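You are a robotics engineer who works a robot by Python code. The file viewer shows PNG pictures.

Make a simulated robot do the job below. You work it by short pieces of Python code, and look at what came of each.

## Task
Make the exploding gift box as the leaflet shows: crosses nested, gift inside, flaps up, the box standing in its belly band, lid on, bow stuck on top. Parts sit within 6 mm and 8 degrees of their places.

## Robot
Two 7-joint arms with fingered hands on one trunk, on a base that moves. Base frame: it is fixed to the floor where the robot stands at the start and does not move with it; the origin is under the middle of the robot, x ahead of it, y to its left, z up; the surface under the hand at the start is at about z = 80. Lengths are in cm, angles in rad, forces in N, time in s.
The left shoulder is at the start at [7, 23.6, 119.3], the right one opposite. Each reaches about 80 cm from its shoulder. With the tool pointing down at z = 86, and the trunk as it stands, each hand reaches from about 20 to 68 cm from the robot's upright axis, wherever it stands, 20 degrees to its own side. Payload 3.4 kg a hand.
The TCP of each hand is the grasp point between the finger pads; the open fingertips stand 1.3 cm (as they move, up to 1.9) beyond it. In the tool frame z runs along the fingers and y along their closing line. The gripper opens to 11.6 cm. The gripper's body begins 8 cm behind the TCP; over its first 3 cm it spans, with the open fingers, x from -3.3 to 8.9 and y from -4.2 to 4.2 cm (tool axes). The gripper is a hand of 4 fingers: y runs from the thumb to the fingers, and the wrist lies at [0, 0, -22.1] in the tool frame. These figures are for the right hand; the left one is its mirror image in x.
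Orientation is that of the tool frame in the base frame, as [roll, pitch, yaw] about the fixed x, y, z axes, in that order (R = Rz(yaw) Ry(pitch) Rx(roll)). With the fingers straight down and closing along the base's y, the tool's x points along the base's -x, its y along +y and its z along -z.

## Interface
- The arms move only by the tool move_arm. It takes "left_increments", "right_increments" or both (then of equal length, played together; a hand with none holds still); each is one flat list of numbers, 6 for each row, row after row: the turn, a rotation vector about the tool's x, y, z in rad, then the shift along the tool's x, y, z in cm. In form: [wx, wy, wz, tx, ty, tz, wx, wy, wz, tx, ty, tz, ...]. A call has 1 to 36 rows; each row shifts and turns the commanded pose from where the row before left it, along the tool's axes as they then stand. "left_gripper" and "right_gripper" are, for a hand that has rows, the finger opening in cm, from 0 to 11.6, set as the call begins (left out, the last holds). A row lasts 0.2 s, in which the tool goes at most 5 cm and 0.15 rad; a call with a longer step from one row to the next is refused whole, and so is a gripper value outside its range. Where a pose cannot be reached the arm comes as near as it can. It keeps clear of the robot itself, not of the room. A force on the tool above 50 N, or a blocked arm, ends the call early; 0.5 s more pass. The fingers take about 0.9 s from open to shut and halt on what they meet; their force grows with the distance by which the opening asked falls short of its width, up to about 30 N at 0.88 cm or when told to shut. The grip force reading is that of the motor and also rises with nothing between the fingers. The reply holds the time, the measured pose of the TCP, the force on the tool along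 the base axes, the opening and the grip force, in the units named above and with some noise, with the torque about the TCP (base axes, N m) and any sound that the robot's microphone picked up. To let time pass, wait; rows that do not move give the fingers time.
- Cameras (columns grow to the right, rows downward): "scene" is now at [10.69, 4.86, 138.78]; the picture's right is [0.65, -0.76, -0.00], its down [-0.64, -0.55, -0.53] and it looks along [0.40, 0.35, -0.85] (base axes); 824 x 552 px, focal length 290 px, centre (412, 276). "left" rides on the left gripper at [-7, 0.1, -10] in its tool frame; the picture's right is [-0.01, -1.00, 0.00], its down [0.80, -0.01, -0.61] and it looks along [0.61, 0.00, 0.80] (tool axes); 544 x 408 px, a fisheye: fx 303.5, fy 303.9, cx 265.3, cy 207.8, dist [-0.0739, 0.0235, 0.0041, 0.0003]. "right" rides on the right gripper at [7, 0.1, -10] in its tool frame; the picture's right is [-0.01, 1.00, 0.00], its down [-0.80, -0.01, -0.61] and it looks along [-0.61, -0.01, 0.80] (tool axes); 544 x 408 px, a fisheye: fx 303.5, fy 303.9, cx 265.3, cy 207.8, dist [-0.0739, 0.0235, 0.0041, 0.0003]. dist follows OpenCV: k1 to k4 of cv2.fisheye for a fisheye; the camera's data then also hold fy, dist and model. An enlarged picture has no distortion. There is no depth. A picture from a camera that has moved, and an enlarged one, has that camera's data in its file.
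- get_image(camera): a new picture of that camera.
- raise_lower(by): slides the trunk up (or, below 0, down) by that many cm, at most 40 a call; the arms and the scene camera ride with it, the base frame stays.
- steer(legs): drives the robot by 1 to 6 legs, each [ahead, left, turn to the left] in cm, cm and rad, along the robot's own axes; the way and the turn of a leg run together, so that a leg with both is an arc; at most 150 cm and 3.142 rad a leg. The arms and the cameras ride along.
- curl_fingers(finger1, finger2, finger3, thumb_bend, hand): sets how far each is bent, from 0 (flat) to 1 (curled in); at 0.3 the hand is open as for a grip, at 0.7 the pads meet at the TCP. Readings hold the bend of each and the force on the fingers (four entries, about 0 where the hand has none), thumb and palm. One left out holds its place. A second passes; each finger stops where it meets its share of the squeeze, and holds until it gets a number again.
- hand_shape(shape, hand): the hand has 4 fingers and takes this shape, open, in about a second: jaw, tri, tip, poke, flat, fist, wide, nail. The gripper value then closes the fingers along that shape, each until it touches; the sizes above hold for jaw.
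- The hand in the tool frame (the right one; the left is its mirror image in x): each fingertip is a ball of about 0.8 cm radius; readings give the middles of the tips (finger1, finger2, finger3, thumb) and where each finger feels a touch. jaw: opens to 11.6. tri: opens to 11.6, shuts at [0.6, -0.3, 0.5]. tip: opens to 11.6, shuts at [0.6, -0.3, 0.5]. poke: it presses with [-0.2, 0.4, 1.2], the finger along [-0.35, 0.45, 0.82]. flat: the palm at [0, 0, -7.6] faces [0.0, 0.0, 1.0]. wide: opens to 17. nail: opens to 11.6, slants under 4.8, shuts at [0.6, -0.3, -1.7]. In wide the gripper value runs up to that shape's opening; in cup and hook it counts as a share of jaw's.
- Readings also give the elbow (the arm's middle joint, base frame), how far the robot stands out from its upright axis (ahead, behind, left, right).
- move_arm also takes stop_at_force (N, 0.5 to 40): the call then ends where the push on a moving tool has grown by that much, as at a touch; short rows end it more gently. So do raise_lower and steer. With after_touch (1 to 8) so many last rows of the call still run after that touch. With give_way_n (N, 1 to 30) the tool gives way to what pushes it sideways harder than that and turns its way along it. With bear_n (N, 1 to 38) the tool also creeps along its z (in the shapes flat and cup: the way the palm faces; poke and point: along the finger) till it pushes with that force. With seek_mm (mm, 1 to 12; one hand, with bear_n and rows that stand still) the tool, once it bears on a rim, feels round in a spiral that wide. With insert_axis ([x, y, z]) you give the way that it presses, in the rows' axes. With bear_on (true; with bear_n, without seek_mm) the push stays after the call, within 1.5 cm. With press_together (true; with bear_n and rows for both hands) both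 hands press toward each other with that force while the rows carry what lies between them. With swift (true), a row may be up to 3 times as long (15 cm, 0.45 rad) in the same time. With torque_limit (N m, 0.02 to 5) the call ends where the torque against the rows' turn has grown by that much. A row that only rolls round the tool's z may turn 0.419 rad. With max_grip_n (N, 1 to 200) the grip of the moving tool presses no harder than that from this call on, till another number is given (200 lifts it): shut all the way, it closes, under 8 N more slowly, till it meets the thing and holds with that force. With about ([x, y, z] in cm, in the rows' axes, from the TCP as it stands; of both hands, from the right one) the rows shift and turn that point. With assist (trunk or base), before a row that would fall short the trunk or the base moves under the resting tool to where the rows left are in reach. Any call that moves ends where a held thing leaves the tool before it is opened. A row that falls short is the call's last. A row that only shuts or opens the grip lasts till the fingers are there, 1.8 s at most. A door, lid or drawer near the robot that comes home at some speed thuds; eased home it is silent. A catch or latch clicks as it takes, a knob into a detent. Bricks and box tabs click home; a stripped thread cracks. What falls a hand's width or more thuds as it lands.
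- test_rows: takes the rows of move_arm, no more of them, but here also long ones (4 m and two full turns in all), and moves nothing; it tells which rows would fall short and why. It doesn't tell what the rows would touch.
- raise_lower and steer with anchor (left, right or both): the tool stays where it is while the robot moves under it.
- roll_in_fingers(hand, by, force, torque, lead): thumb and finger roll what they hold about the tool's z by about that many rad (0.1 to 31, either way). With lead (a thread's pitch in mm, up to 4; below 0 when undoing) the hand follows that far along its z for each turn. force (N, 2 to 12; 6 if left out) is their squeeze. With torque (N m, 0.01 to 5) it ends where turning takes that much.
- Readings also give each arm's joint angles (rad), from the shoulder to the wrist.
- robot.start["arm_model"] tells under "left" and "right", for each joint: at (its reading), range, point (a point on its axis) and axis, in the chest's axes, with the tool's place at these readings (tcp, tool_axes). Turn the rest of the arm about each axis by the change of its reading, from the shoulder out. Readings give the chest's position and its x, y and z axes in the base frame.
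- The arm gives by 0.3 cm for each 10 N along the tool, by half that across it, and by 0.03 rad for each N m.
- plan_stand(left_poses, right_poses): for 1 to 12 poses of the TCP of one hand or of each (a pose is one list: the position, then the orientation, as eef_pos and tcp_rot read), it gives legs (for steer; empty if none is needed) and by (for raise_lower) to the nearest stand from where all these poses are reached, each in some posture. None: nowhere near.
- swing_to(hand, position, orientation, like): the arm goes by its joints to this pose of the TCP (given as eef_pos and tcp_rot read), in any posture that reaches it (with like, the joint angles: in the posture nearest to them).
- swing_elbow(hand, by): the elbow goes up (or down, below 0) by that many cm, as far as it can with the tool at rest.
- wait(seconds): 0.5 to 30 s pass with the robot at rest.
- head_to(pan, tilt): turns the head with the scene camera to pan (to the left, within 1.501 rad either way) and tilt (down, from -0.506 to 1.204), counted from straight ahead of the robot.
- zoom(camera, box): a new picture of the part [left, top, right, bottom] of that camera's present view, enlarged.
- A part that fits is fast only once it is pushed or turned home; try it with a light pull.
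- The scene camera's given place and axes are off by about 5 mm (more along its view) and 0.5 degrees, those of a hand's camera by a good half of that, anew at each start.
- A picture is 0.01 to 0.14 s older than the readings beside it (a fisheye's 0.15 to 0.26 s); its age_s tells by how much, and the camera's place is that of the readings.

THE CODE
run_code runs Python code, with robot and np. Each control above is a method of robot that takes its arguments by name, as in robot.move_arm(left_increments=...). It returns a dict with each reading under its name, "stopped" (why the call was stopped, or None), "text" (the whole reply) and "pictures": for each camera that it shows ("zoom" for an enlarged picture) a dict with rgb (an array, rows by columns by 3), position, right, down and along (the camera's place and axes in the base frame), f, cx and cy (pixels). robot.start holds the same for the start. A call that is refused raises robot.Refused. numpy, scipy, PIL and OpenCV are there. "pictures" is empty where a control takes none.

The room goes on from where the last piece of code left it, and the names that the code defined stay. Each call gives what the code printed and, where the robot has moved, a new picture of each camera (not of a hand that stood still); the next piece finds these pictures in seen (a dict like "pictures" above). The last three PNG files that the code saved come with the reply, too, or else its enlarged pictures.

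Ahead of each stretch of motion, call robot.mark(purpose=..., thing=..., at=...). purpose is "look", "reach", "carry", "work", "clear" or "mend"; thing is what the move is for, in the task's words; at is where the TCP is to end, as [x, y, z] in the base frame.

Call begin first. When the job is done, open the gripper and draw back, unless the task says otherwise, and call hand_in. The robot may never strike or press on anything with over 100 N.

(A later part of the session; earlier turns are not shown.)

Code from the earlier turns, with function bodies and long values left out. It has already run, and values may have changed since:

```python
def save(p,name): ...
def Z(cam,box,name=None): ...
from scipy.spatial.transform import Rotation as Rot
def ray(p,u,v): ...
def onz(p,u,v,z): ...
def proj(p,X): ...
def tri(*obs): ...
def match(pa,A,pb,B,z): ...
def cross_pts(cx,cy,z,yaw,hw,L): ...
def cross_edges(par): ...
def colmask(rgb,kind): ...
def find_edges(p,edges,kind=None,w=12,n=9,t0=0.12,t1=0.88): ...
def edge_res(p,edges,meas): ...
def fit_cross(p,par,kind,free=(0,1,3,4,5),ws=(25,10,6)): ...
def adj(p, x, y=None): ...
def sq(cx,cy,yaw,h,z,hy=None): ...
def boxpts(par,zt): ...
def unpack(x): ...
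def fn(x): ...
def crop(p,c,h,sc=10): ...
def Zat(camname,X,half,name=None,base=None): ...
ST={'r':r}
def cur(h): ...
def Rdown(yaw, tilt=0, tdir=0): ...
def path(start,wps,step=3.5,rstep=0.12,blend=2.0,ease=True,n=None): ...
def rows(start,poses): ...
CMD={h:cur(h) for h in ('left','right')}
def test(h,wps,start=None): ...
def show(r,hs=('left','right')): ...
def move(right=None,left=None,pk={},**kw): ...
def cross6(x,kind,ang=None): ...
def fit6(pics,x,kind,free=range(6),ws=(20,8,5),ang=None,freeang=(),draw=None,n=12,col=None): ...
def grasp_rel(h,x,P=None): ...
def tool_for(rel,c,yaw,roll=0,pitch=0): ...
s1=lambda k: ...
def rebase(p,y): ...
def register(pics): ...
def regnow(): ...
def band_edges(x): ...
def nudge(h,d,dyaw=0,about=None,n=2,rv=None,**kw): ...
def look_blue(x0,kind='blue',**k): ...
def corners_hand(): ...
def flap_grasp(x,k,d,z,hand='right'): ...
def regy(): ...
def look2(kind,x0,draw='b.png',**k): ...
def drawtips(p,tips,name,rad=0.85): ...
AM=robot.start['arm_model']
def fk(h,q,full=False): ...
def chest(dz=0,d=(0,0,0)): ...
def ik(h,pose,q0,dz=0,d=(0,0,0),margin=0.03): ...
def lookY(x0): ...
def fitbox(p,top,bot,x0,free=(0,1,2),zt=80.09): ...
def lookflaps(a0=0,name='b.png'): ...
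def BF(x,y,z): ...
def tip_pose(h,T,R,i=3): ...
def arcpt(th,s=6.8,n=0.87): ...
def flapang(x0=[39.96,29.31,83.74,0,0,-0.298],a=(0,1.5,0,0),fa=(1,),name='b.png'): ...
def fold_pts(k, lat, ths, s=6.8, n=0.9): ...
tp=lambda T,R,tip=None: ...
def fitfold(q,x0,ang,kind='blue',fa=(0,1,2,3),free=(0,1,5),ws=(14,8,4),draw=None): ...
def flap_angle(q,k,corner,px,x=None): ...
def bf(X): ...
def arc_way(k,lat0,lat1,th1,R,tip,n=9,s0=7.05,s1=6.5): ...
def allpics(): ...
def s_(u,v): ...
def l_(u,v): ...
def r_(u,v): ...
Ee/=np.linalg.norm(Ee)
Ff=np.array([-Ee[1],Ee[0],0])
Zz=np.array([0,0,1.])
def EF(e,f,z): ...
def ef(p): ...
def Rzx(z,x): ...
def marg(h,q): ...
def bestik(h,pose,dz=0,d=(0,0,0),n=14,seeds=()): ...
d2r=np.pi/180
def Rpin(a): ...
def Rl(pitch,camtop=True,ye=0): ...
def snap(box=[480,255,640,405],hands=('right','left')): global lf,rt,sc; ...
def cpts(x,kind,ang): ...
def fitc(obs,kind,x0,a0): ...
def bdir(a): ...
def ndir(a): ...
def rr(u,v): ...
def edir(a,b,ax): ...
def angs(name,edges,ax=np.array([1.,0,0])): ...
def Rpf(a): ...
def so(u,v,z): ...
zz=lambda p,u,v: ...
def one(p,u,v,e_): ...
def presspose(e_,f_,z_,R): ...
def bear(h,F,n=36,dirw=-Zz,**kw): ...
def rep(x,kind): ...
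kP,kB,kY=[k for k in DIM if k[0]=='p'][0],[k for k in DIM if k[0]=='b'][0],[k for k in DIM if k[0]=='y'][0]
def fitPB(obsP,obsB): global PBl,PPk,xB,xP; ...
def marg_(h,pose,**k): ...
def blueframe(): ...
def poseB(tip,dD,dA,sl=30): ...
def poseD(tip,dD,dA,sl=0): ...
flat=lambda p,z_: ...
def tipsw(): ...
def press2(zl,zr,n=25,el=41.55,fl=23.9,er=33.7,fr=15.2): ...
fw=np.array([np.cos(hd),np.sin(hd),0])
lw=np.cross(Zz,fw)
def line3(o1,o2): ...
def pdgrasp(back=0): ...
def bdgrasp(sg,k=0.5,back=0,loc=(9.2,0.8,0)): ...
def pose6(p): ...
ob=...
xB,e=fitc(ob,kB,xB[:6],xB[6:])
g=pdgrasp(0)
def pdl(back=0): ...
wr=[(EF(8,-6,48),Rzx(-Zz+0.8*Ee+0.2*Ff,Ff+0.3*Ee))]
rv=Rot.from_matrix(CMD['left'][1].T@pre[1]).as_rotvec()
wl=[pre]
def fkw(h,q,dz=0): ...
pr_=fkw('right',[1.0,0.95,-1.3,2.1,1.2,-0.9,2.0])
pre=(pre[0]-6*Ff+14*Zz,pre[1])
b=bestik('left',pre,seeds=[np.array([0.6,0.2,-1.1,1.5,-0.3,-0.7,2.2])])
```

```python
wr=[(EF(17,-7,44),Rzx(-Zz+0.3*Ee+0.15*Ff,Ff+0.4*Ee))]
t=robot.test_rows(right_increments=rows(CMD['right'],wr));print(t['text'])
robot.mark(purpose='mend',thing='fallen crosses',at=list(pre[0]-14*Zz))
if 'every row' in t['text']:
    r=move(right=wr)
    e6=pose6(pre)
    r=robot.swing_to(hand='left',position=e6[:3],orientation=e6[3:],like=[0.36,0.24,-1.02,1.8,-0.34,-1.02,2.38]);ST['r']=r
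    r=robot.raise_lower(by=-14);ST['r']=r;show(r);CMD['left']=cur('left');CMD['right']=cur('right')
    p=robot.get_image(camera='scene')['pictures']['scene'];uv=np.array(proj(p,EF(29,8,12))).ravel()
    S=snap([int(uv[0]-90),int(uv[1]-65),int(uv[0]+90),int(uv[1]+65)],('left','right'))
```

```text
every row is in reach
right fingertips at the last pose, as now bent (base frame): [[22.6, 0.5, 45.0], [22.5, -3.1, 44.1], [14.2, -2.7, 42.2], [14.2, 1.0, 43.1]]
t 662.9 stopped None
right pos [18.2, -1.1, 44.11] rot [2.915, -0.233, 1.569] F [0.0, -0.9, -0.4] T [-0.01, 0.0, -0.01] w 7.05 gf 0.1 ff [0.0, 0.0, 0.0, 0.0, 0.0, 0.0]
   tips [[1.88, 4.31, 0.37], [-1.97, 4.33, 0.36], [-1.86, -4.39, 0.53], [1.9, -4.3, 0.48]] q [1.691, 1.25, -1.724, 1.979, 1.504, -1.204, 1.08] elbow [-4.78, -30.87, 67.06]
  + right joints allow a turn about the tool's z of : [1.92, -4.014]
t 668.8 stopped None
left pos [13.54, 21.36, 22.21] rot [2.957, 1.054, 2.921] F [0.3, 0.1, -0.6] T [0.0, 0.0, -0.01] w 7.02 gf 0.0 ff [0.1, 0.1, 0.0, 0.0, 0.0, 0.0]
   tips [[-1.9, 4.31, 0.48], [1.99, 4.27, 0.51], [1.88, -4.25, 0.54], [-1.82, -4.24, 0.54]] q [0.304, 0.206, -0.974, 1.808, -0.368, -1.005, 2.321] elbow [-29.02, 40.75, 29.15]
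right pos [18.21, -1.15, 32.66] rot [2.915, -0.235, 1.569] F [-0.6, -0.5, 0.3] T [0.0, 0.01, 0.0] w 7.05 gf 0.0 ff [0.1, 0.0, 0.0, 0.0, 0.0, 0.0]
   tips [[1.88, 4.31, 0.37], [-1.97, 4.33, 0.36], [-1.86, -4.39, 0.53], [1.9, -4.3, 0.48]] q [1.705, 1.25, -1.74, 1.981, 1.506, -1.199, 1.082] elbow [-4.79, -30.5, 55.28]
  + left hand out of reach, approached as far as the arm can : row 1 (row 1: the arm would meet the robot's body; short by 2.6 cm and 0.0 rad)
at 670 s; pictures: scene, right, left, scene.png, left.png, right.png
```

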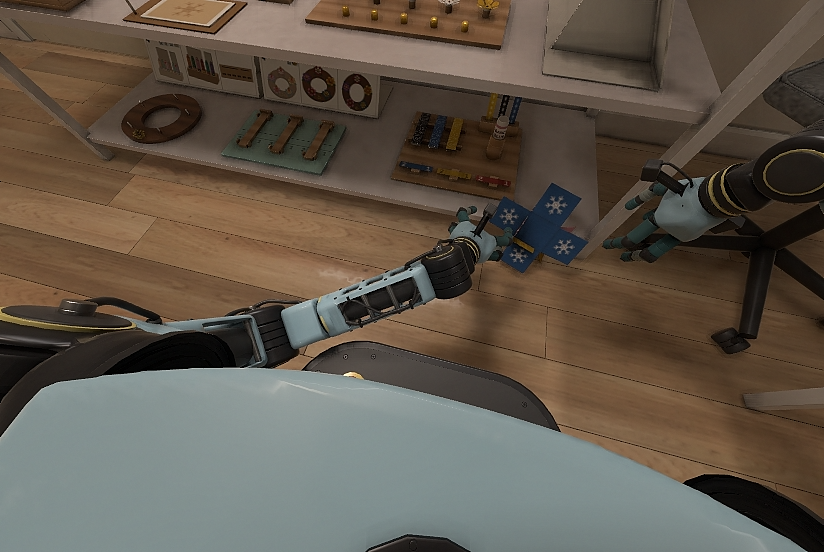

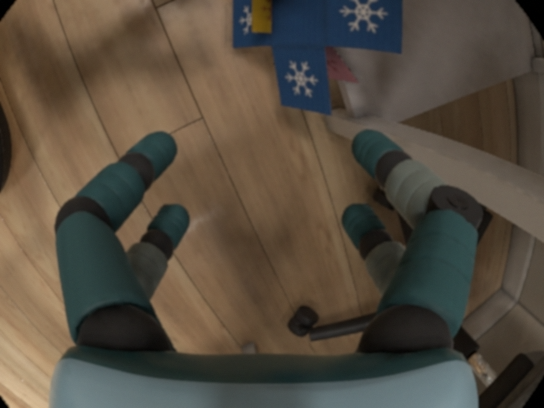

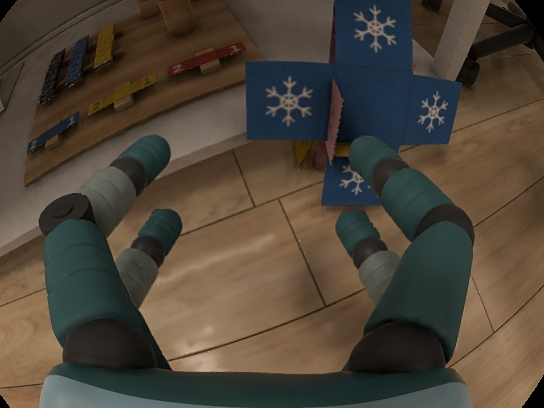

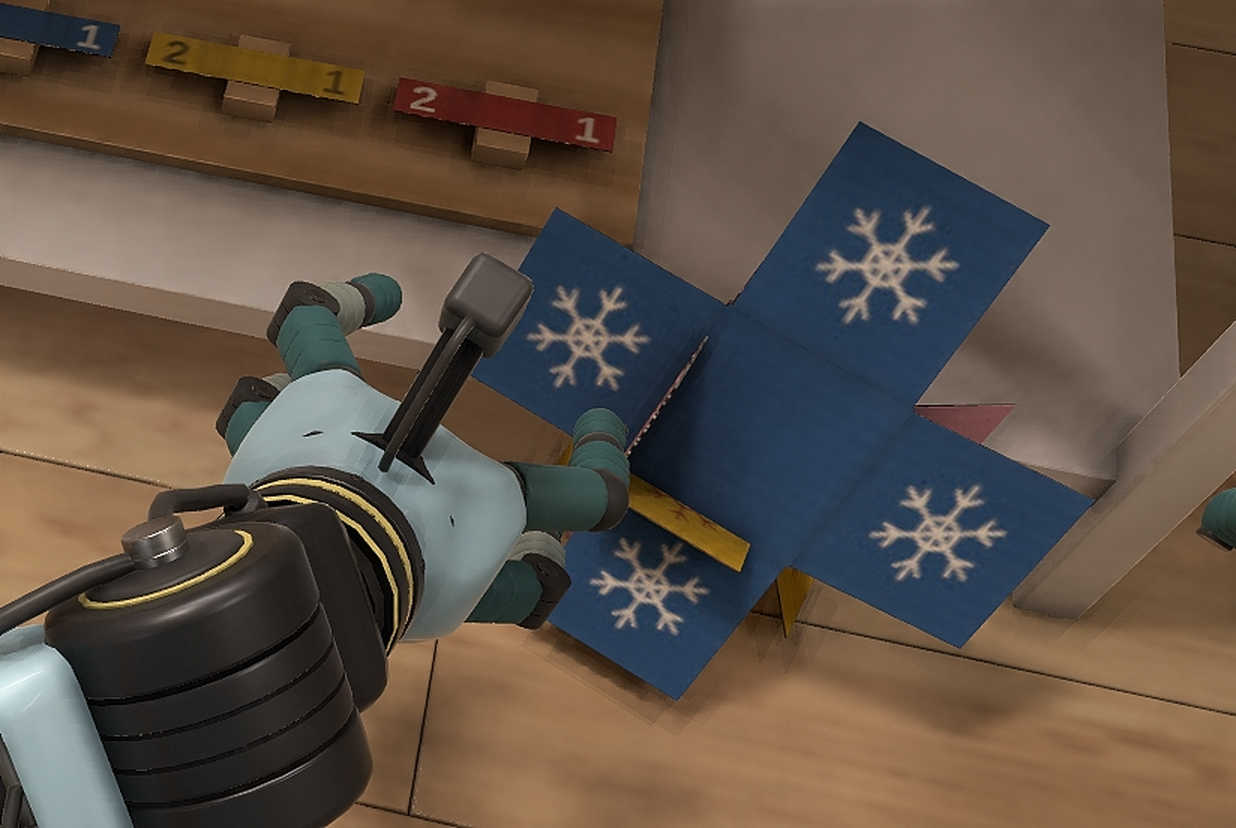

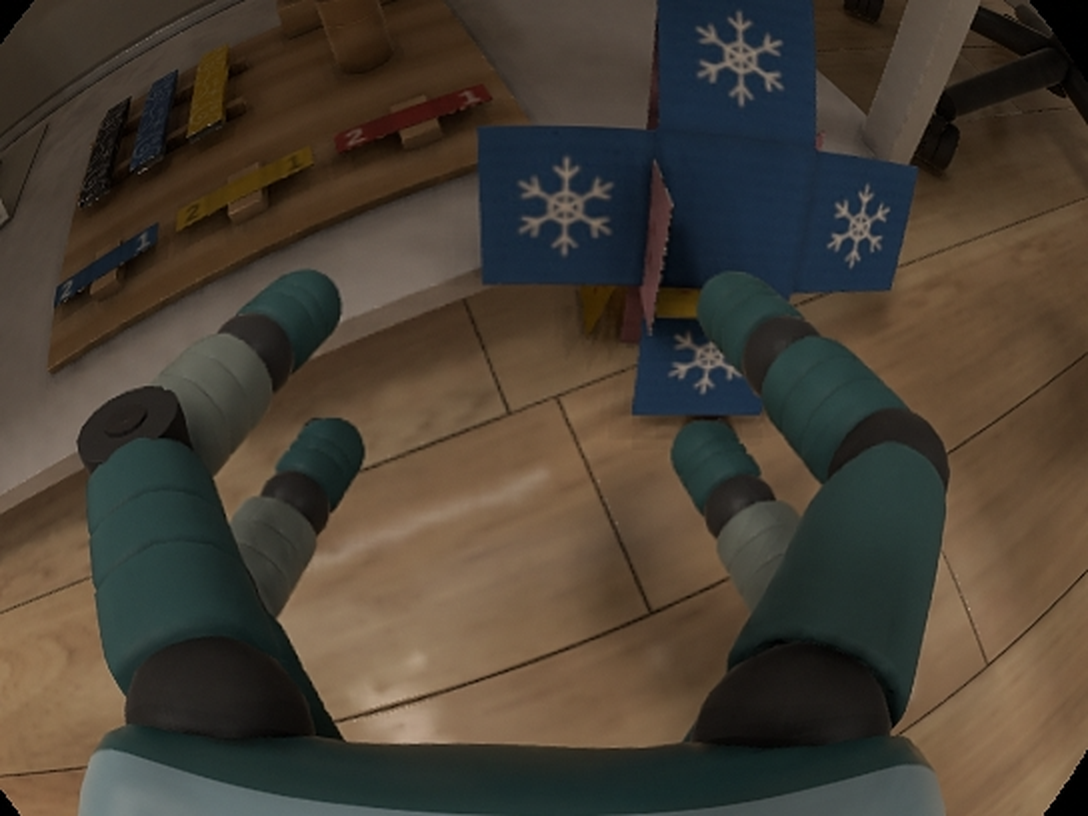

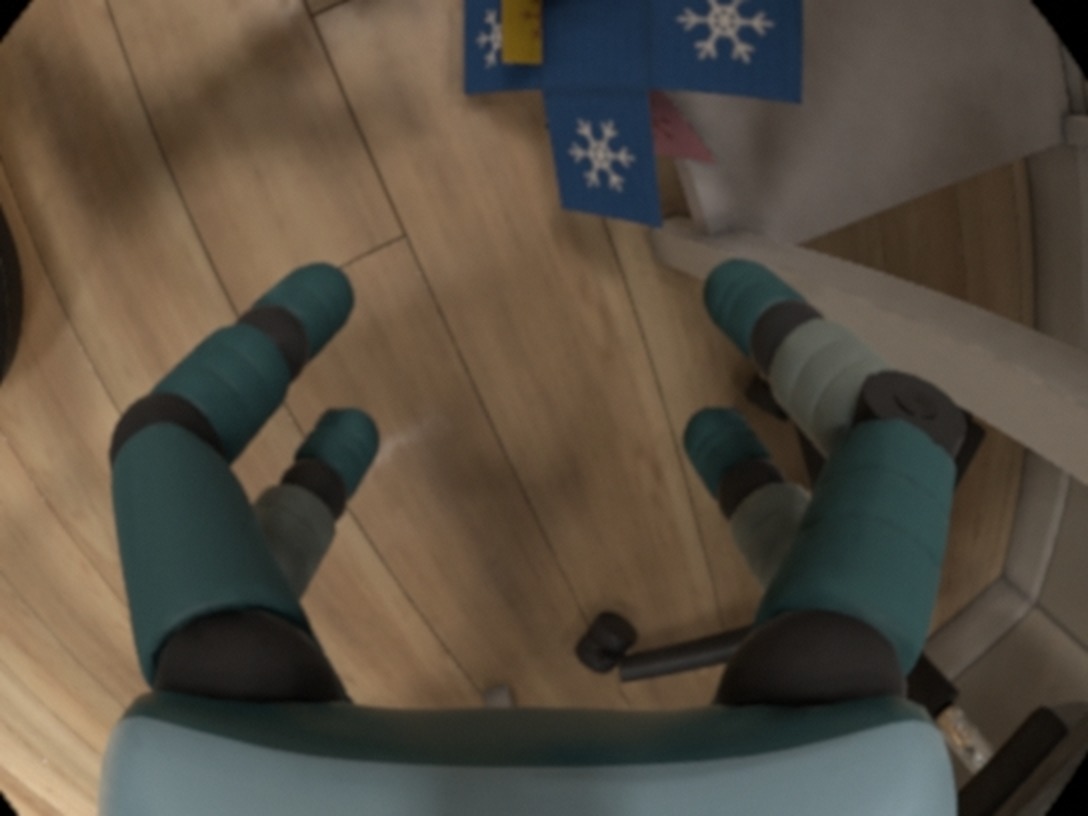

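```python
ob={'AtD':[s_(860,121)],'AtB':[s_(1050,225),r_(801,103)],'DtA':[s_(556,207),l_(478,128)],'DtC':[l_(483,283)],'CtD':[l_(632,414)],'CtB':[s_(680,700),l_(762,413),r_(465,95)],'BtA':[s_(1094,499),r_(662,227),l_(917,168)],'BtC':[s_(962,649),r_(563,209),l_(892,290)],'AhD':[s_(727,304),l_(655,130)],'AhB':[s_(913,406),l_(816,152)]}
xB[:3]+=-10*Ff
xB,e=fitc(ob,kB,xB[:6],xB[6:]);print(np.abs(e).max(1));PBl=rep(xB,kB)
g=pdl(0);print(ef(g[0]).round(1),ef(g[1][:,2]).round(2),ST['r']['chest position'])
Rb_=Rot.from_rotvec(xB[3:6]).as_matrix()
for nm,uv in (('tipA',(672,205)),('tipC',(651,333))):
    o,d=ray(*l_(*uv));t=(3.99-(o-xB[:3])@Rb_[:,0])/(d@Rb_[:,0]);print(nm,(Rb_.T@(o+t*d-xB[:3])).round(2))
def elbow(h,q,dz=0,d=(0,0,0)):
    M=AM[h];pts=np.array(M['point']);axs=np.array(M['axis']);p=pts[3].copy()
    for i in (2,1,0): p=pts[i]+Rot.from_rotvec(axs[i]*(q[i]-M['at'][i])).apply(p-pts[i])
    c,C=chest(dz,d);return ef(c+C@p).round(0)
for ah,lf_,dz in ((0,0,0),(6,-8,0),(10,-10,0),(10,-10,-4)):
    for m,q in bestik('left',g,dz=dz,d=ah*fw+lf_*lw,n=10)[:4]: print(ah,lf_,dz,m,q,elbow('left',q,dz,ah*fw+lf_*lw))
```

```text
[0.07 0.03 0.48 0.13 0.05 0.04 0.1  0.09 0.04 0.48 0.1  0.43 0.16 0.05 0.48 0.08 0.3  0.13 0.08 0.29]
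blue c [29.45  2.36 12.04] n [ 0.82 -0.3  -0.49] D [0.38 0.92 0.07] ang DABC [-1. 13. 13.  1.]
   {'DhC': [29.3, 7.0, 9.0], 'DhA': [32.6, 5.1, 15.7], 'BhC': [26.3, -0.4, 8.4], 'BhA': [29.6, -2.3, 15.1], 'DtC': [32.1, 14.2, 9.6], 'DtA': [35.5, 12.3, 16.3], 'CtD': [25.9, 8.8, 2.0], 'CtB': [22.9, 1.6, 1.5]}
[28.7  6.9 13.9] [ 0.82 -0.3  -0.49] [-36.85, 10.18, 54.33]
tipA [ 3.99  1.58 -4.61]
tipC [ 3.99 -5.14 -2.82]
0 0 0 0.15 [ 0.61 -0.25 -0.99  0.79 -0.57 -0.58  2.64] [-9. 35. 34.]
0 0 0 0.15 [ 0.61 -0.25 -0.99  0.79 -0.57 -0.58  2.64] [-9. 35. 34.]
0 0 0 0.15 [ 0.61 -0.25 -0.99  0.79 -0.57 -0.58  2.64] [-9. 35. 34.]
0 0 0 0.15 [ 0.61 -0.25 -0.99  0.79 -0.57 -0.58  2.64] [-9. 35. 34.]
6 -8 0 0.47 [ 0.27  0.07 -0.88  1.42 -0.49 -0.7   2.38] [-10.  36.  28.]
6 -8 0 0.35 [ 0.15 -0.05 -0.7   1.42 -0.51 -0.62  2.16] [-12.  33.  28.]
6 -8 0 0.35 [ 0.15 -0.05 -0.7   1.42 -0.51 -0.62  2.16] [-12.  33.  28.]
6 -8 0 0.35 [ 0.15 -0.05 -0.7   1.42 -0.51 -0.62  2.16] [-12.  33.  28.]
10 -10 0 0.35 [-0.05 -0.05 -0.62  1.61 -0.51 -0.6   2.  ] [-14.  32.  27.]
10 -10 0 0.35 [-0.05 -0.05 -0.62  1.61 -0.51 -0.6   2.  ] [-14.  32.  27.]
10 -10 0 0.35 [-0.05 -0.05 -0.62  1.61 -0.51 -0.6   2.  ] [-14.  32.  27.]
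10 -10 0 0.24 [ 0.18  0.19 -0.93  1.61  2.62  0.75 -0.71] [-8. 37. 28.]
10 -10 -4 0.57 [ 0.14  0.17 -0.86  1.74 -0.44 -0.84  2.26] [-9. 37. 24.]
10 -10 -4 0.41 [ 0.42  0.33 -1.16  1.74 -0.38 -0.95  2.6 ] [-3. 41. 26.]
10 -10 -4 0.36 [-0.05 -0.04 -0.63  1.74 -0.45 -0.73  1.93] [-14.  32.  23.]
10 -10 -4 0.35 [-0.06 -0.05 -0.62  1.74 -0.44 -0.72  1.92] [-14.  32.  23.]
at 670 s; pictures: none, as the robot has not moved
```

```python
def pdr(back=0,df=0):
    Rb_=Rot.from_rotvec(xB[3:6]).as_matrix();Db,Ab,Nb=Rb_.T
    return (xB[:3]+Rb_@np.array([3.99,-0.8,-2.4-back])+df*Ff,Rzx(Nb,-Ab))
for b_ in (0,9):
  for m,q in bestik('right',pdr(b_,-4),n=6,seeds=[np.array([1.4,0.7,-1.7,1.6,0.1,-1.3,0.3])])[:3]: print(m,q,elbow('right',q))
CMD['left']=cur('left');CMD['right']=cur('right')
wl=[(CMD['left'][0]+16*Ff+9*Zz-1*Ee,CMD['left'][1])]
wr=[pdr(9,-4)]
t1=robot.test_rows(left_increments=rows(CMD['left'],wl),right_increments=rows(CMD['right'],wr));print(t1['text'])
if 'short' not in t1['text']:
    robot.mark(purpose='mend',thing='fallen crosses',at=list(pdr(0,-4)[0]))
    r=move(left=wl,right=wr)
    S=snap([490,160,660,290],('left','right'))
```

```text
0.8 [ 0.93  0.45 -1.67  1.35 -0.12 -1.2   0.42] [ -5. -12.  39.]
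0.73 [ 1.04  0.43 -1.84  1.35 -0.03 -1.21  0.52] [ -3. -12.  40.]
0.63 [ 0.34  0.23 -0.74  1.35 -0.63 -1.   -0.15] [-14.  -7.  29.]
0.52 [ 0.82  0.56 -1.57  1.75 -0.2  -1.49  0.32] [ -8. -15.  37.]
0.52 [ 0.02  0.12 -0.58  1.75 -0.79 -1.1  -0.4 ] [-22.  -4.  27.]
0.5 [ 1.23  0.47 -2.05  1.75  0.09 -1.51  0.66] [ -2. -13.  44.]
every row is in reach
left fingertips at the last pose, as now bent (base frame): [[9.0, 40.3, 32.9], [7.2, 40.7, 29.6], [6.7, 32.2, 28.9], [8.5, 31.8, 32.1]]
right fingertips at the last pose, as now bent (base frame): [[18.1, 16.6, 15.7], [19.9, 16.3, 19.0], [19.5, 7.7, 18.3], [17.6, 8.0, 15.0]]
t 678.6 stopped None
right pos [18.37, 12.09, 17.19] rot [2.999, 1.049, 2.956] F [0.3, -0.5, 0.1] T [-0.01, -0.01, -0.01] w 7.05 gf 0.0 ff [0.0, 0.0, 0.0, 0.1, 0.0, 0.0]
   tips [[1.88, 4.31, 0.37], [-1.97, 4.33, 0.36], [-1.86, -4.39, 0.53], [1.9, -4.3, 0.48]] q [1.379, 0.393, -2.227, 1.763, 0.208, -1.491, 0.803] elbow [3.62, -10.85, 47.91]
left pos [7.36, 36.36, 31.11] rot [2.961, 1.054, 2.923] F [0.0, 0.0, 0.3] T [0.0, 0.02, 0.01] w 7.02 gf 0.0 ff [0.0, 0.0, 0.0, 0.1, 0.0, 0.1]
   tips [[-1.9, 4.31, 0.48], [1.99, 4.27, 0.51], [1.88, -4.25, 0.54], [-1.82, -4.24, 0.54]] q [0.218, 0.749, -0.651, 2.323, 0.098, -1.051, 2.208] elbow [-36.66, 53.54, 34.1]
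  + left joints allow a turn about the tool's z of : [6.283, -1.222]
  + right joints allow a turn about the tool's z of : [3.142, -4.014]
at 680 s; pictures: scene, right, left, scene.png, left.png, right.png
```

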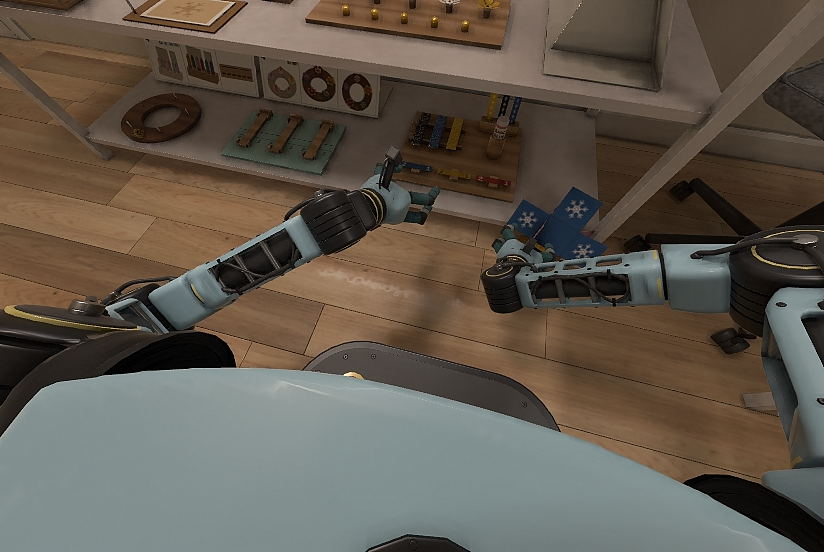

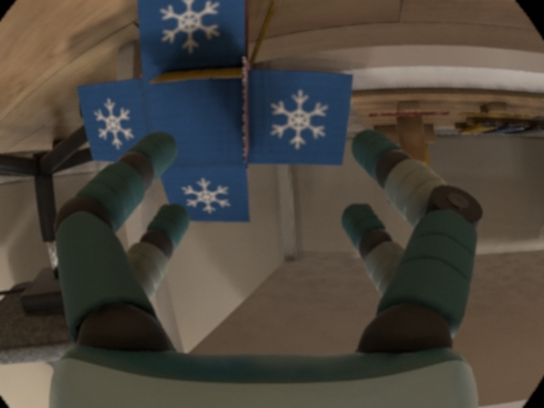

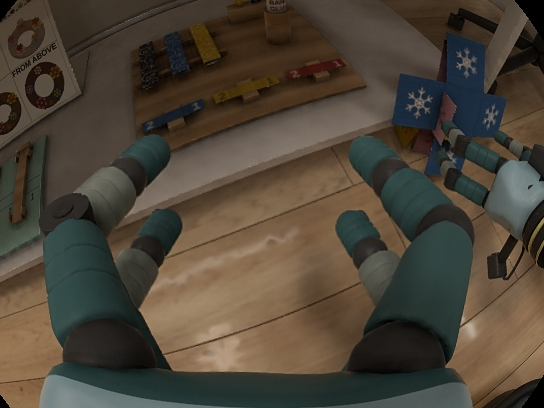

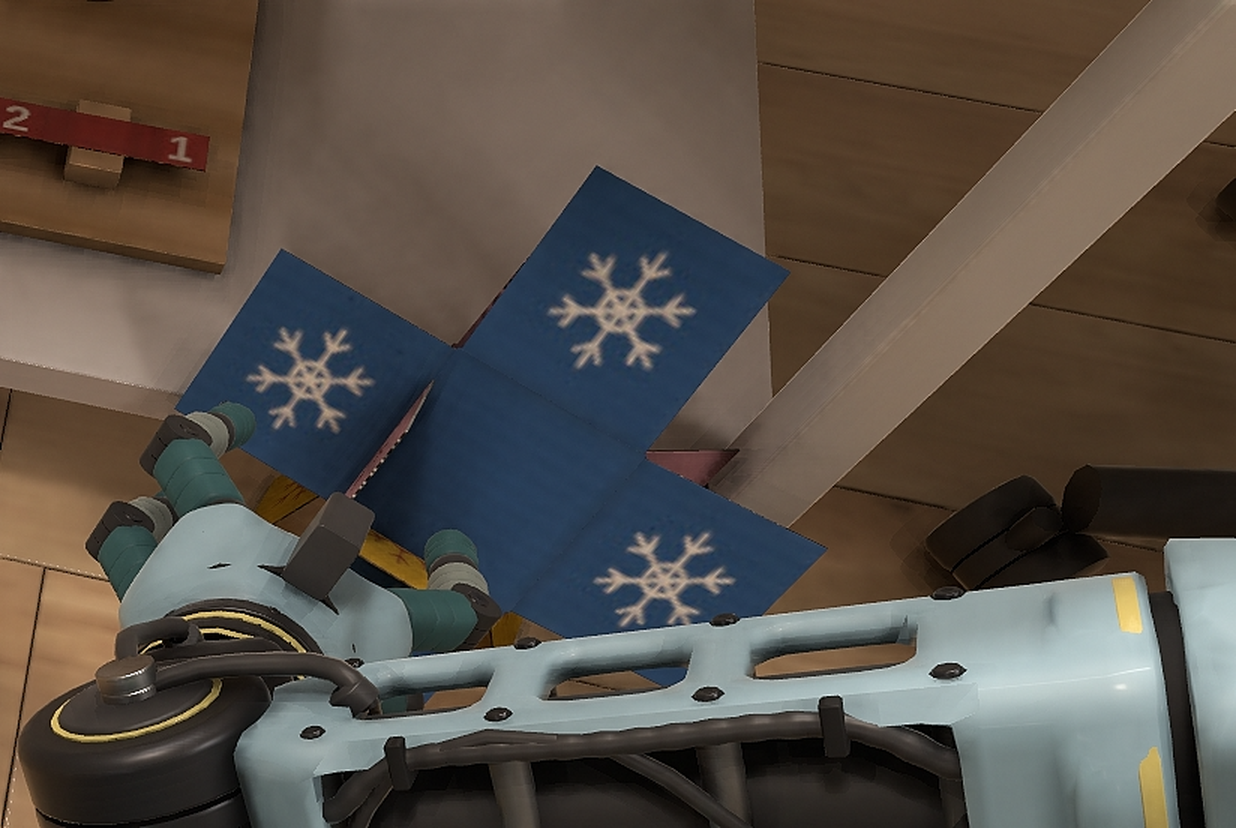

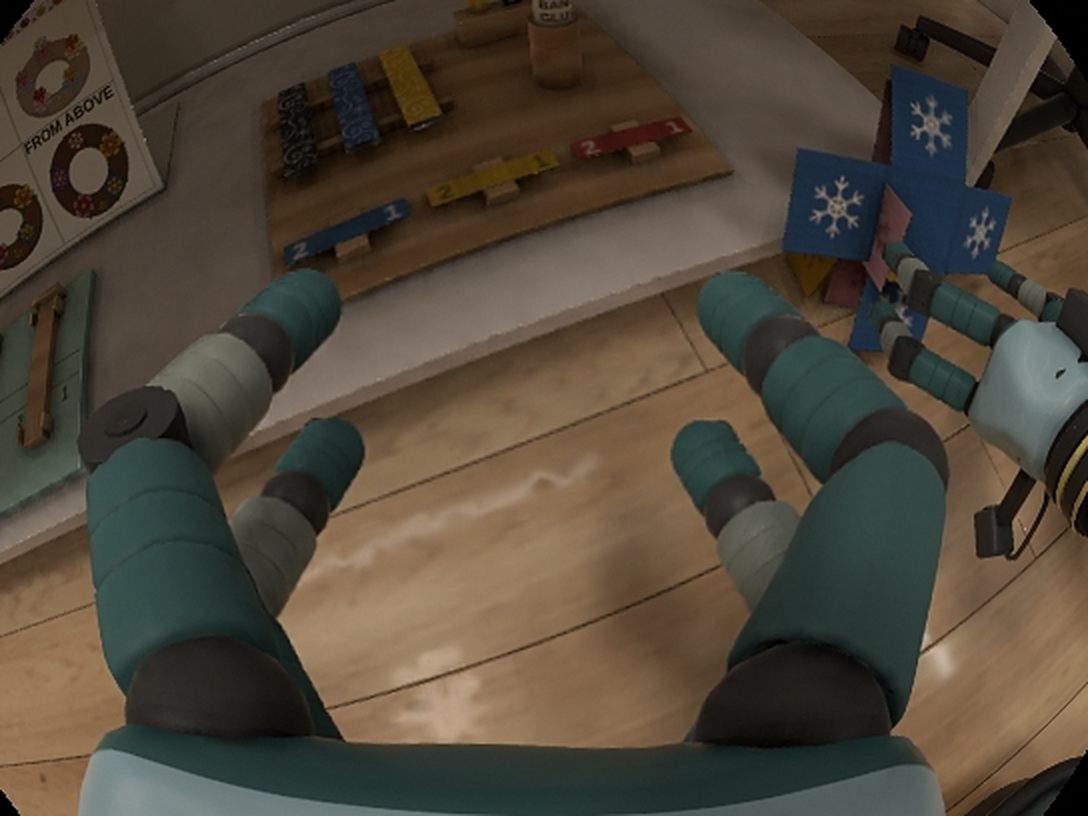

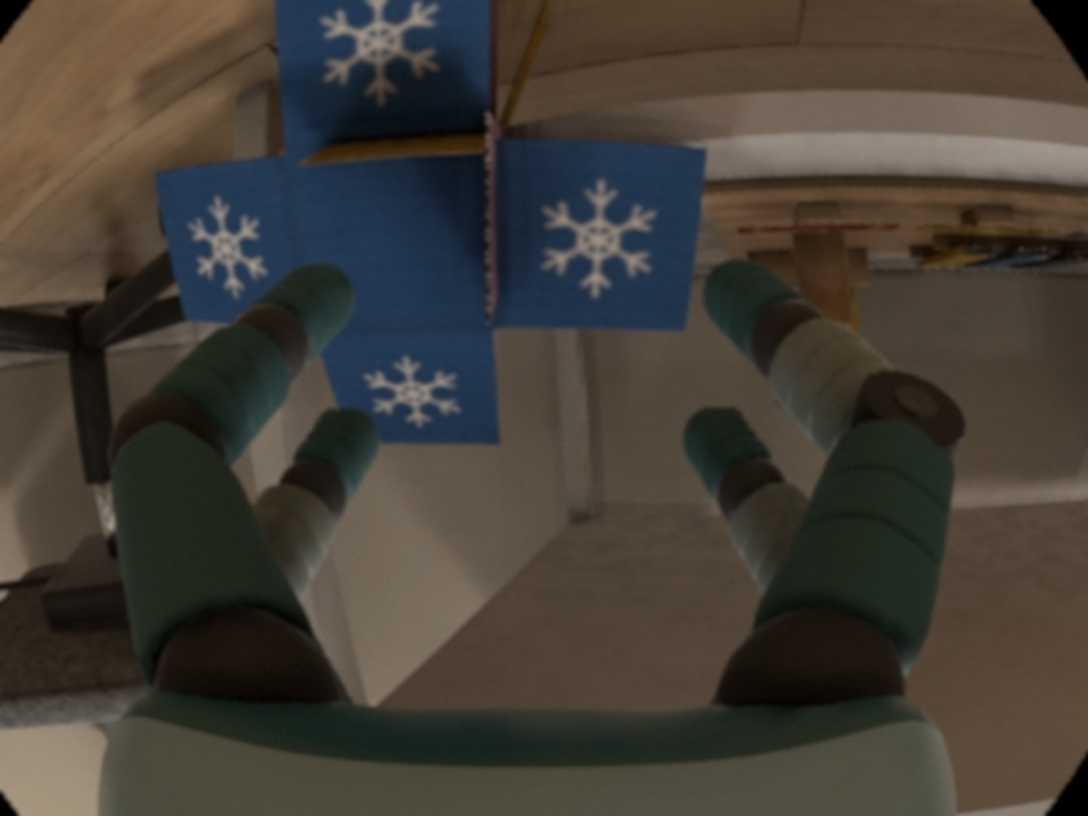

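```python
ob={'AtD':[s_(597,166),r_(499,443),l_(893,66)],'AtB':[s_(790,272),l_(968,90)],'DtA':[s_(281,249),l_(798,150),r_(684,329)],'DtC':[s_(176,409),l_(784,251),r_(705,150)],'CtD':[l_(849,349)],'BtA':[s_(827,549),r_(186,320),l_(1011,197)],'BtC':[r_(156,173)],'AhD':[s_(455,347)],'AhB':[s_(645,455)]}
xB[:3]+=-5*Ff
xB,e=fitc(ob,kB,xB[:6],xB[6:]);print(np.abs(e).max(1));PBl=rep(xB,kB)
g=pdr(0,-1.3);print(ef(g[0]).round(1))
robot.mark(purpose='mend',thing='fallen crosses',at=list(g[0]))
r=move(right=[pdr(4,-1.0),g],pk=dict(step=2.5),right_gripper=6)
r=robot.move_arm(right_increments=[0.]*6,right_gripper=0,max_grip_n=22);ST['r']=r;show(r,('right',))
S=snap([490,160,660,290],('left','right'))
```

```text
[0.07 0.35 0.11 0.13 0.07 0.09 0.14 0.3  0.07 0.14 0.33 0.19 0.09 0.32 0.02 0.04 0.36 0.07]
blue c [28.9  -2.66 12.56] n [ 0.81 -0.29 -0.51] D [0.38 0.92 0.08] ang DABC [ 2. 14. 15.  5.]
   {'DhC': [28.7, 2.0, 9.6], 'DhA': [32.1, 0.0, 16.2], 'BhC': [25.7, -5.4, 8.9], 'BhA': [29.1, -7.3, 15.6], 'DtC': [31.8, 9.1, 10.0], 'DtA': [35.3, 7.1, 16.7], 'CtD': [25.7, 3.7, 2.4], 'CtB': [22.7, -3.4, 1.8]}
[28.1  0.6 13.4]
t 681.8 stopped None
right pos [26.35, 9.58, 13.32] rot [2.986, 1.031, 2.943] F [0.5, 1.0, -0.7] T [0.04, 0.01, 0.0] w 6.06 gf 0.1 ff [0.0, 0.0, 0.0, 0.1, 0.1, 0.0]
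   tips [[1.94, 3.77, 0.46], [-1.89, 3.76, 0.37], [-1.85, -3.77, 0.37], [1.89, -3.86, 0.56]] q [1.29, 0.44, -2.175, 1.457, 0.145, -1.189, 0.733] elbow [2.89, -12.2, 45.51]
  + right joints allow a turn about the tool's z of : [3.316, -4.014]
t 684.9 stopped None
right pos [26.36, 9.6, 13.27] rot [2.986, 1.031, 2.943] F [0.6, 0.2, -0.4] T [0.01, 0.0, -0.01] w 0.05 gf 21.9 ff [19.1, 16.9, 17.5, 0.0, 18.5, 0.1]
   tips [[1.91, 0.54, 0.49], [-1.88, 0.71, 0.38], [-1.83, -0.36, 0.3], [1.93, -0.59, 0.33]] q [1.29, 0.438, -2.175, 1.456, 0.145, -1.189, 0.733] elbow [2.85, -11.79, 45.35]
  + left_mean force : [0.08, 0.04, 0.08]
  + right_mean force : [-0.16, -0.12, 0.07]
  + right_touch : [[1.82, 0.02, 0.44], [-1.97, 0.22, 0.35], [-1.82, 0.09, 0.33], [1.85, -0.06, 0.29]]
  + right joints allow a turn about the tool's z of : [3.316, -4.014]
at 686 s; pictures: scene, right, scene.png, left.png, right.png
```

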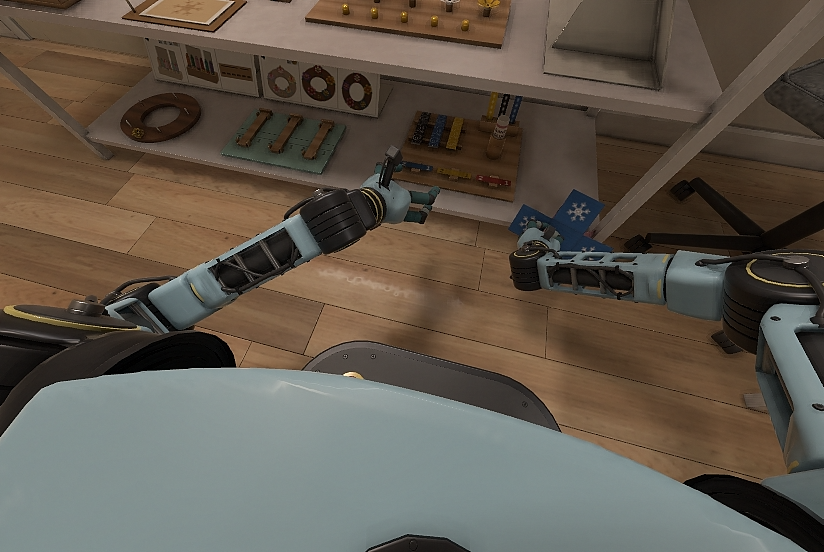

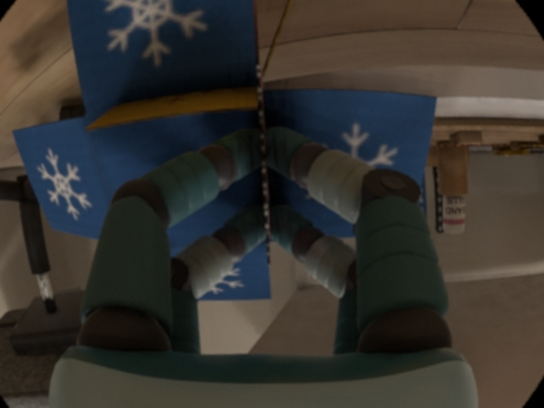

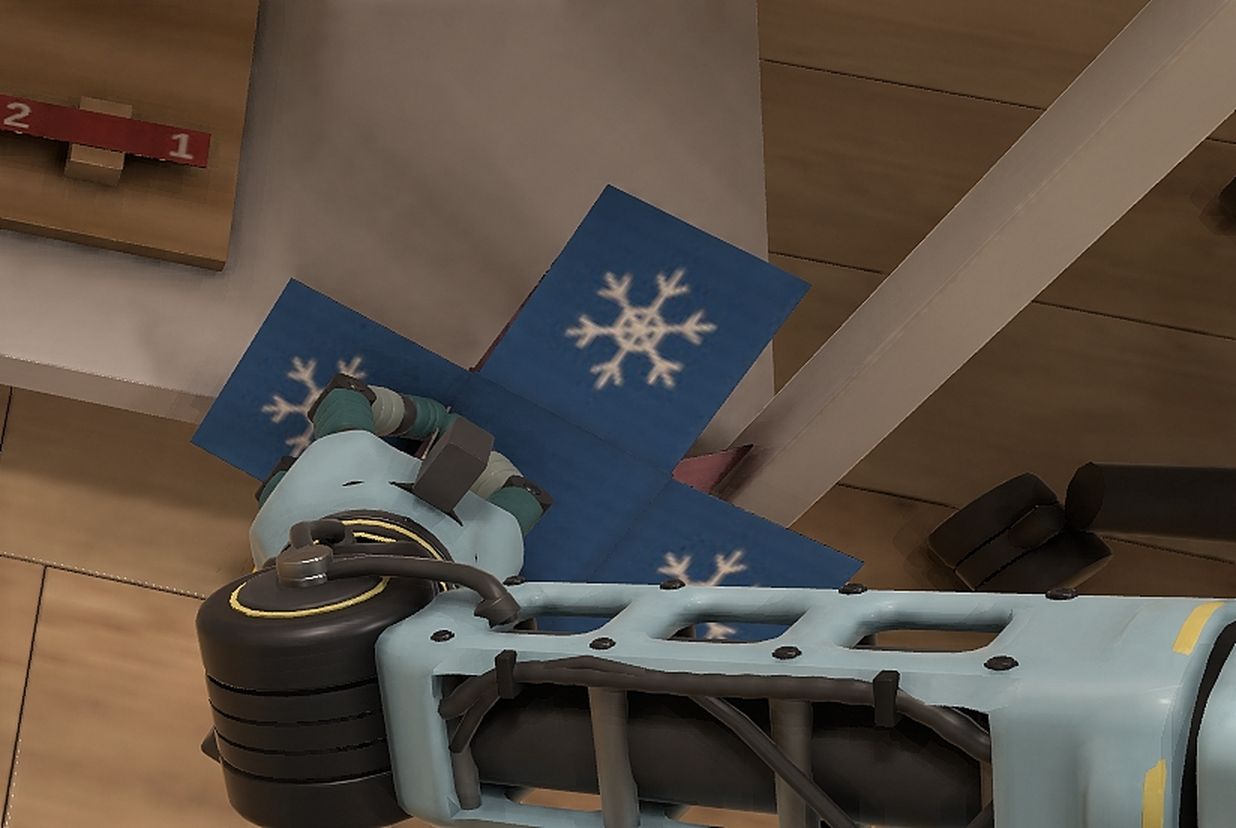

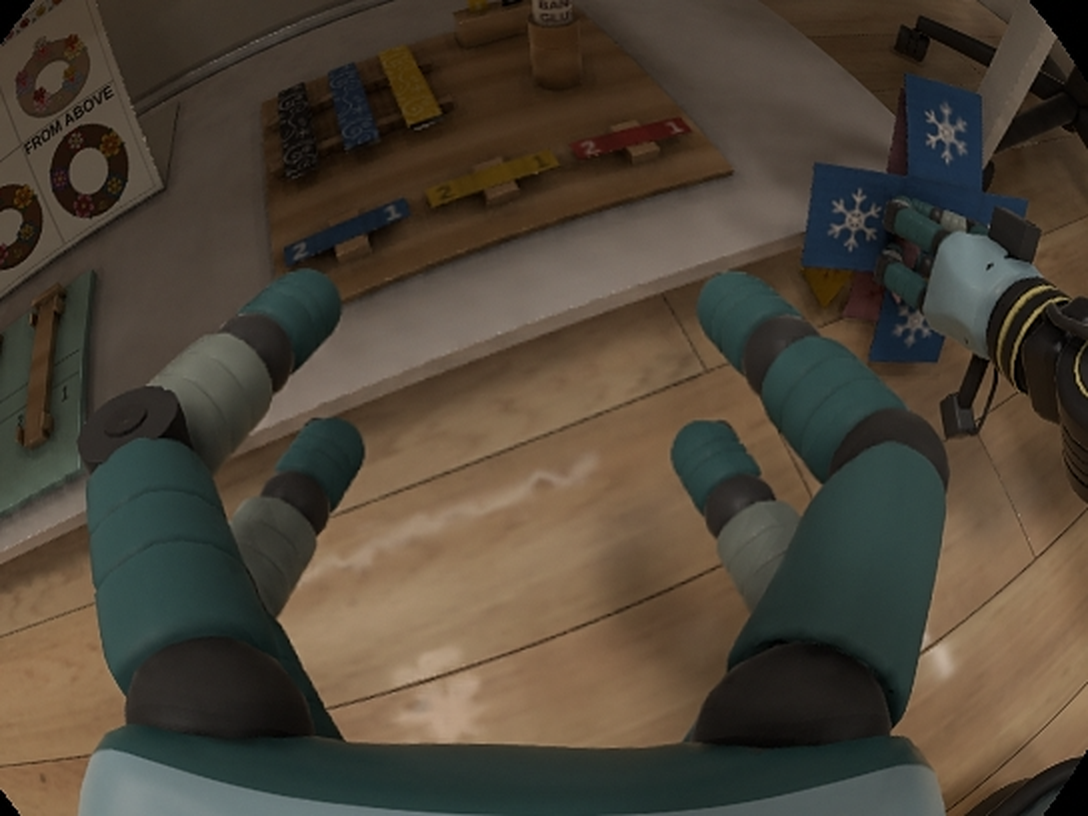

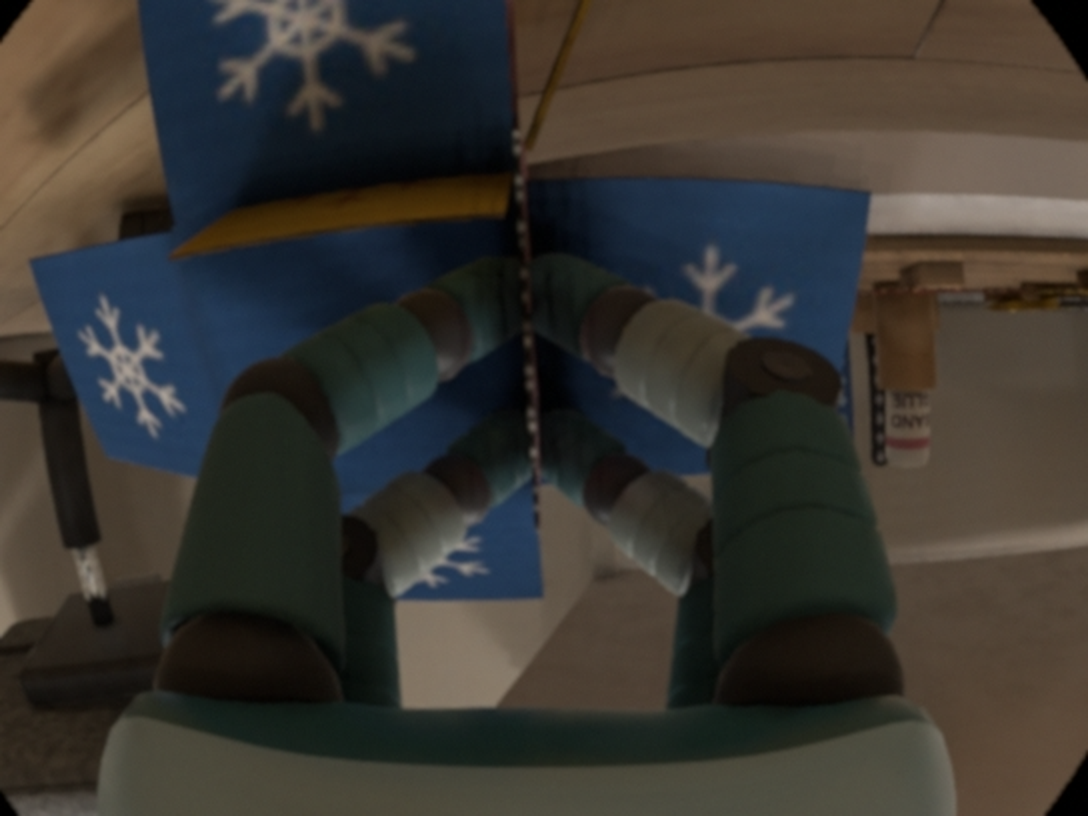

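```python
CMD['right']=cur('right');PR_,RR_=CMD['right']
xB[:3]+=-1.0*Ff
Rb_=Rot.from_rotvec(xB[3:6]).as_matrix()
relB=(RR_.T@(xB[:3]-PR_),RR_.T@Rb_)
Qz=Rot.from_rotvec(Zz*35*d2r).as_matrix()
wr=[(PR_-9*Ee+3*Ff+1.2*Zz,RR_),(PR_-15*Ee+9*Ff+5*Zz,Rot.from_rotvec(Zz*12*d2r).as_matrix()@RR_),(EF(11,19,24),Qz@RR_)]
def setB(pose): xB[:3]=pose[0]+pose[1]@relB[0];xB[3:6]=Rot.from_matrix(pose[1]@relB[1]).as_rotvec()
setB(wr[-1])
for sg in (1,-1):
    g=bdgrasp(sg,0.0,loc=(8.3,0,0));print(sg,ef(g[0]).round(0),'cam',ef(-g[1][:,0]).round(2),[(m,q,elbow('left',q)) for m,q in bestik('left',g,n=8)[:2]])
wl=[(CMD['left'][0]+8*Ff-3*Ee,CMD['left'][1])]
t1=robot.test_rows(right_increments=rows(CMD['right'],wr));print(t1['text'])
```

```text
1 [12. 24. 24.] cam [0.51 0.05 0.86] [(np.float64(0.67), array([-0.03,  0.27, -0.18,  1.68,  1.74, -1.13,  0.6 ]), array([-22.,  52.,  28.])), (np.float64(0.51), array([ 1.21,  0.87, -2.05,  1.68,  0.66,  0.68,  2.49]), array([-6., 64., 46.]))]
-1 [12. 24. 24.] cam [-0.51 -0.05 -0.86] [(np.float64(0.83), array([ 0.09,  0.57, -0.49,  1.68, -1.05,  0.86,  0.49]), array([-20.,  58.,  31.])), (np.float64(0.83), array([ 0.63,  0.91, -1.3 ,  1.68, -0.11,  0.59, -0.11]), array([-12.,  64.,  39.]))]
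every row is in reach
right fingertips at the last pose, as now bent (base frame): [[3.6, 21.8, 22.4], [5.2, 22.7, 25.7], [5.8, 21.7, 25.6], [4.1, 20.9, 22.4]]
at 690 s; pictures: scene
```

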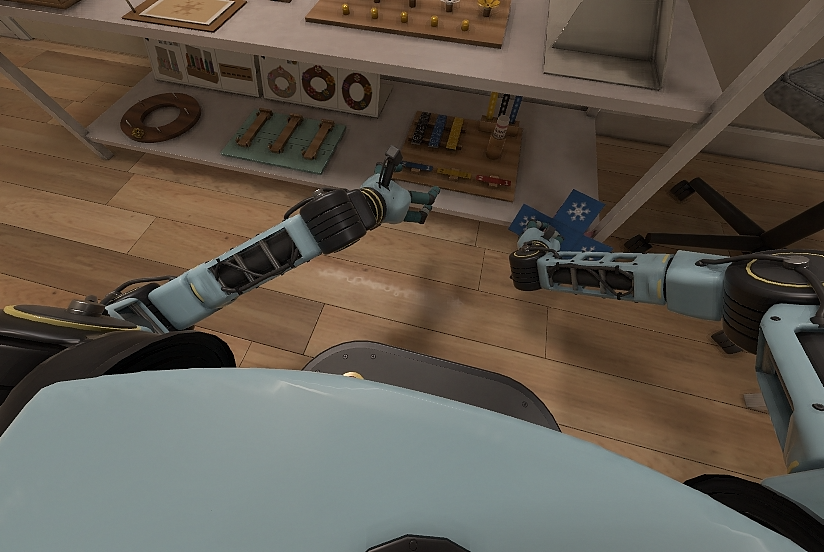

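```python
pre=bdgrasp(1,0.0,back=9,loc=(8.3,0,0));pre=(pre[0]+3*Zz,pre[1])
wl=[(CMD['left'][0]+6*Ff-2*Ee,Rot.from_rotvec(-Zz*0.6).as_matrix()@CMD['left'][1]),pre]
t1=robot.test_rows(left_increments=rows(CMD['left'],wl));print(t1['text'])
robot.mark(purpose='mend',thing='fallen crosses',at=list(wr[-1][0]))
r=move(right=wr[:1],pk=dict(step=2.5))
r=move(right=wr[1:],left=wl if 'short' not in t1['text'] else None,left_gripper=4.5,pk=dict(step=3))
r=robot.raise_lower(by=14);ST['r']=r;CMD['left']=cur('left');CMD['right']=cur('right');show(r)
p=robot.get_image(camera='scene')['pictures']['scene'];uv=np.array(proj(p,CMD['right'][0])).ravel()
S=snap([int(uv[0]-130),int(uv[1]-110),int(uv[0]+130),int(uv[1]+70)],('left','right'))
```

```text
every row is in reach
left fingertips at the last pose, as now bent (base frame): [[3.5, 36.4, 26.9], [1.7, 35.6, 23.7], [-4.4, 31.5, 28.1], [-2.6, 32.3, 31.3]]
t 696.4 stopped None
right pos [17.01, 9.57, 14.39] rot [2.986, 1.031, 2.943] F [0.1, -0.1, -0.7] T [0.05, 0.01, -0.01] w 0.12 gf 22.0 ff [20.0, 18.1, 18.7, 0.0, 19.4, 0.0]
   tips [[1.91, 0.54, 0.49], [-1.88, 0.71, 0.38], [-1.83, -0.36, 0.3], [1.8, -0.64, 0.36]] q [1.293, 0.473, -2.22, 1.792, 0.106, -1.487, 0.815] elbow [2.65, -12.94, 45.51]
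  + right_touch : [[1.81, 0.02, 0.3], [-1.9, 0.2, 0.32], [-1.77, 0.02, 0.32], [1.98, -0.17, 0.33]]
  + right joints allow a turn about the tool's z of : [3.142, -4.014]
t 699.9 stopped None
right pos [4.27, 21.45, 24.1] rot [2.989, 1.028, -2.726] F [0.9, 0.2, 0.3] T [0.0, 0.0, -0.02] w 0.16 gf 22.3 ff [20.8, 18.2, 19.0, 0.1, 20.2, 0.0]
   tips [[1.87, 0.51, 0.36], [-1.88, 0.71, 0.38], [-1.83, -0.36, 0.3], [1.8, -0.64, 0.36]] q [1.457, 0.433, -2.187, 2.238, -0.002, -1.435, 0.513] elbow [3.72, -11.23, 49.38]
left pos [-0.74, 34.56, 27.62] rot [-1.718, 1.027, -2.715] F [0.0, -0.2, 0.7] T [0.02, -0.02, 0.0] w 4.46 gf 0.1 ff [0.0, 0.0, 0.0, 0.0, 0.0, 0.0]
   tips [[-1.87, 3.01, 0.37], [1.89, 2.97, 0.47], [1.95, -2.97, 0.46], [-1.81, -3.02, 0.44]] q [0.014, 0.972, -0.475, 1.826, 2.52, -0.84, 0.318] elbow [-41.32, 56.36, 37.48]
  + right_touch : [[1.85, 0.09, 0.33], [-1.88, 0.19, 0.3], [-1.73, 0.1, 0.37], [1.88, -0.06, 0.35]]
  + left joints allow a turn about the tool's z of : [3.665, -2.793]
  + right joints allow a turn about the tool's z of : [3.665, -4.189]
t 702.5 stopped None
left pos [-0.54, 34.63, 41.62] rot [-1.718, 1.027, -2.715] F [0.1, 0.2, -0.1] T [-0.01, 0.0, -0.04] w 4.46 gf 0.1 ff [0.1, 0.0, 0.0, 0.0, 0.0, 0.0]
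   tips [[-1.87, 3.01, 0.37], [1.89, 2.97, 0.47], [1.95, -2.97, 0.46], [-1.81, -3.02, 0.44]] q [0.009, 0.967, -0.469, 1.824, 2.513, -0.843, 0.319] elbow [-41.54, 56.11, 51.65]
right pos [4.3, 21.6, 38.06] rot [2.99, 1.025, -2.727] F [0.4, -0.6, -0.4] T [0.01, -0.01, -0.01] w 0.16 gf 21.9 ff [20.9, 18.3, 19.0, 0.0, 20.2, 0.0]
   tips [[1.87, 0.51, 0.36], [-1.88, 0.71, 0.38], [-1.83, -0.36, 0.3], [1.8, -0.64, 0.36]] q [1.461, 0.428, -2.196, 2.236, -0.003, -1.435, 0.524] elbow [3.93, -11.57, 63.62]
  + right_touch : [[1.78, -0.05, 0.23], [-1.85, 0.16, 0.32], [-1.81, 0.05, 0.32], [1.93, -0.06, 0.24]]
at 704 s; pictures: scene, right, left, scene.png, left.png, right.png
```

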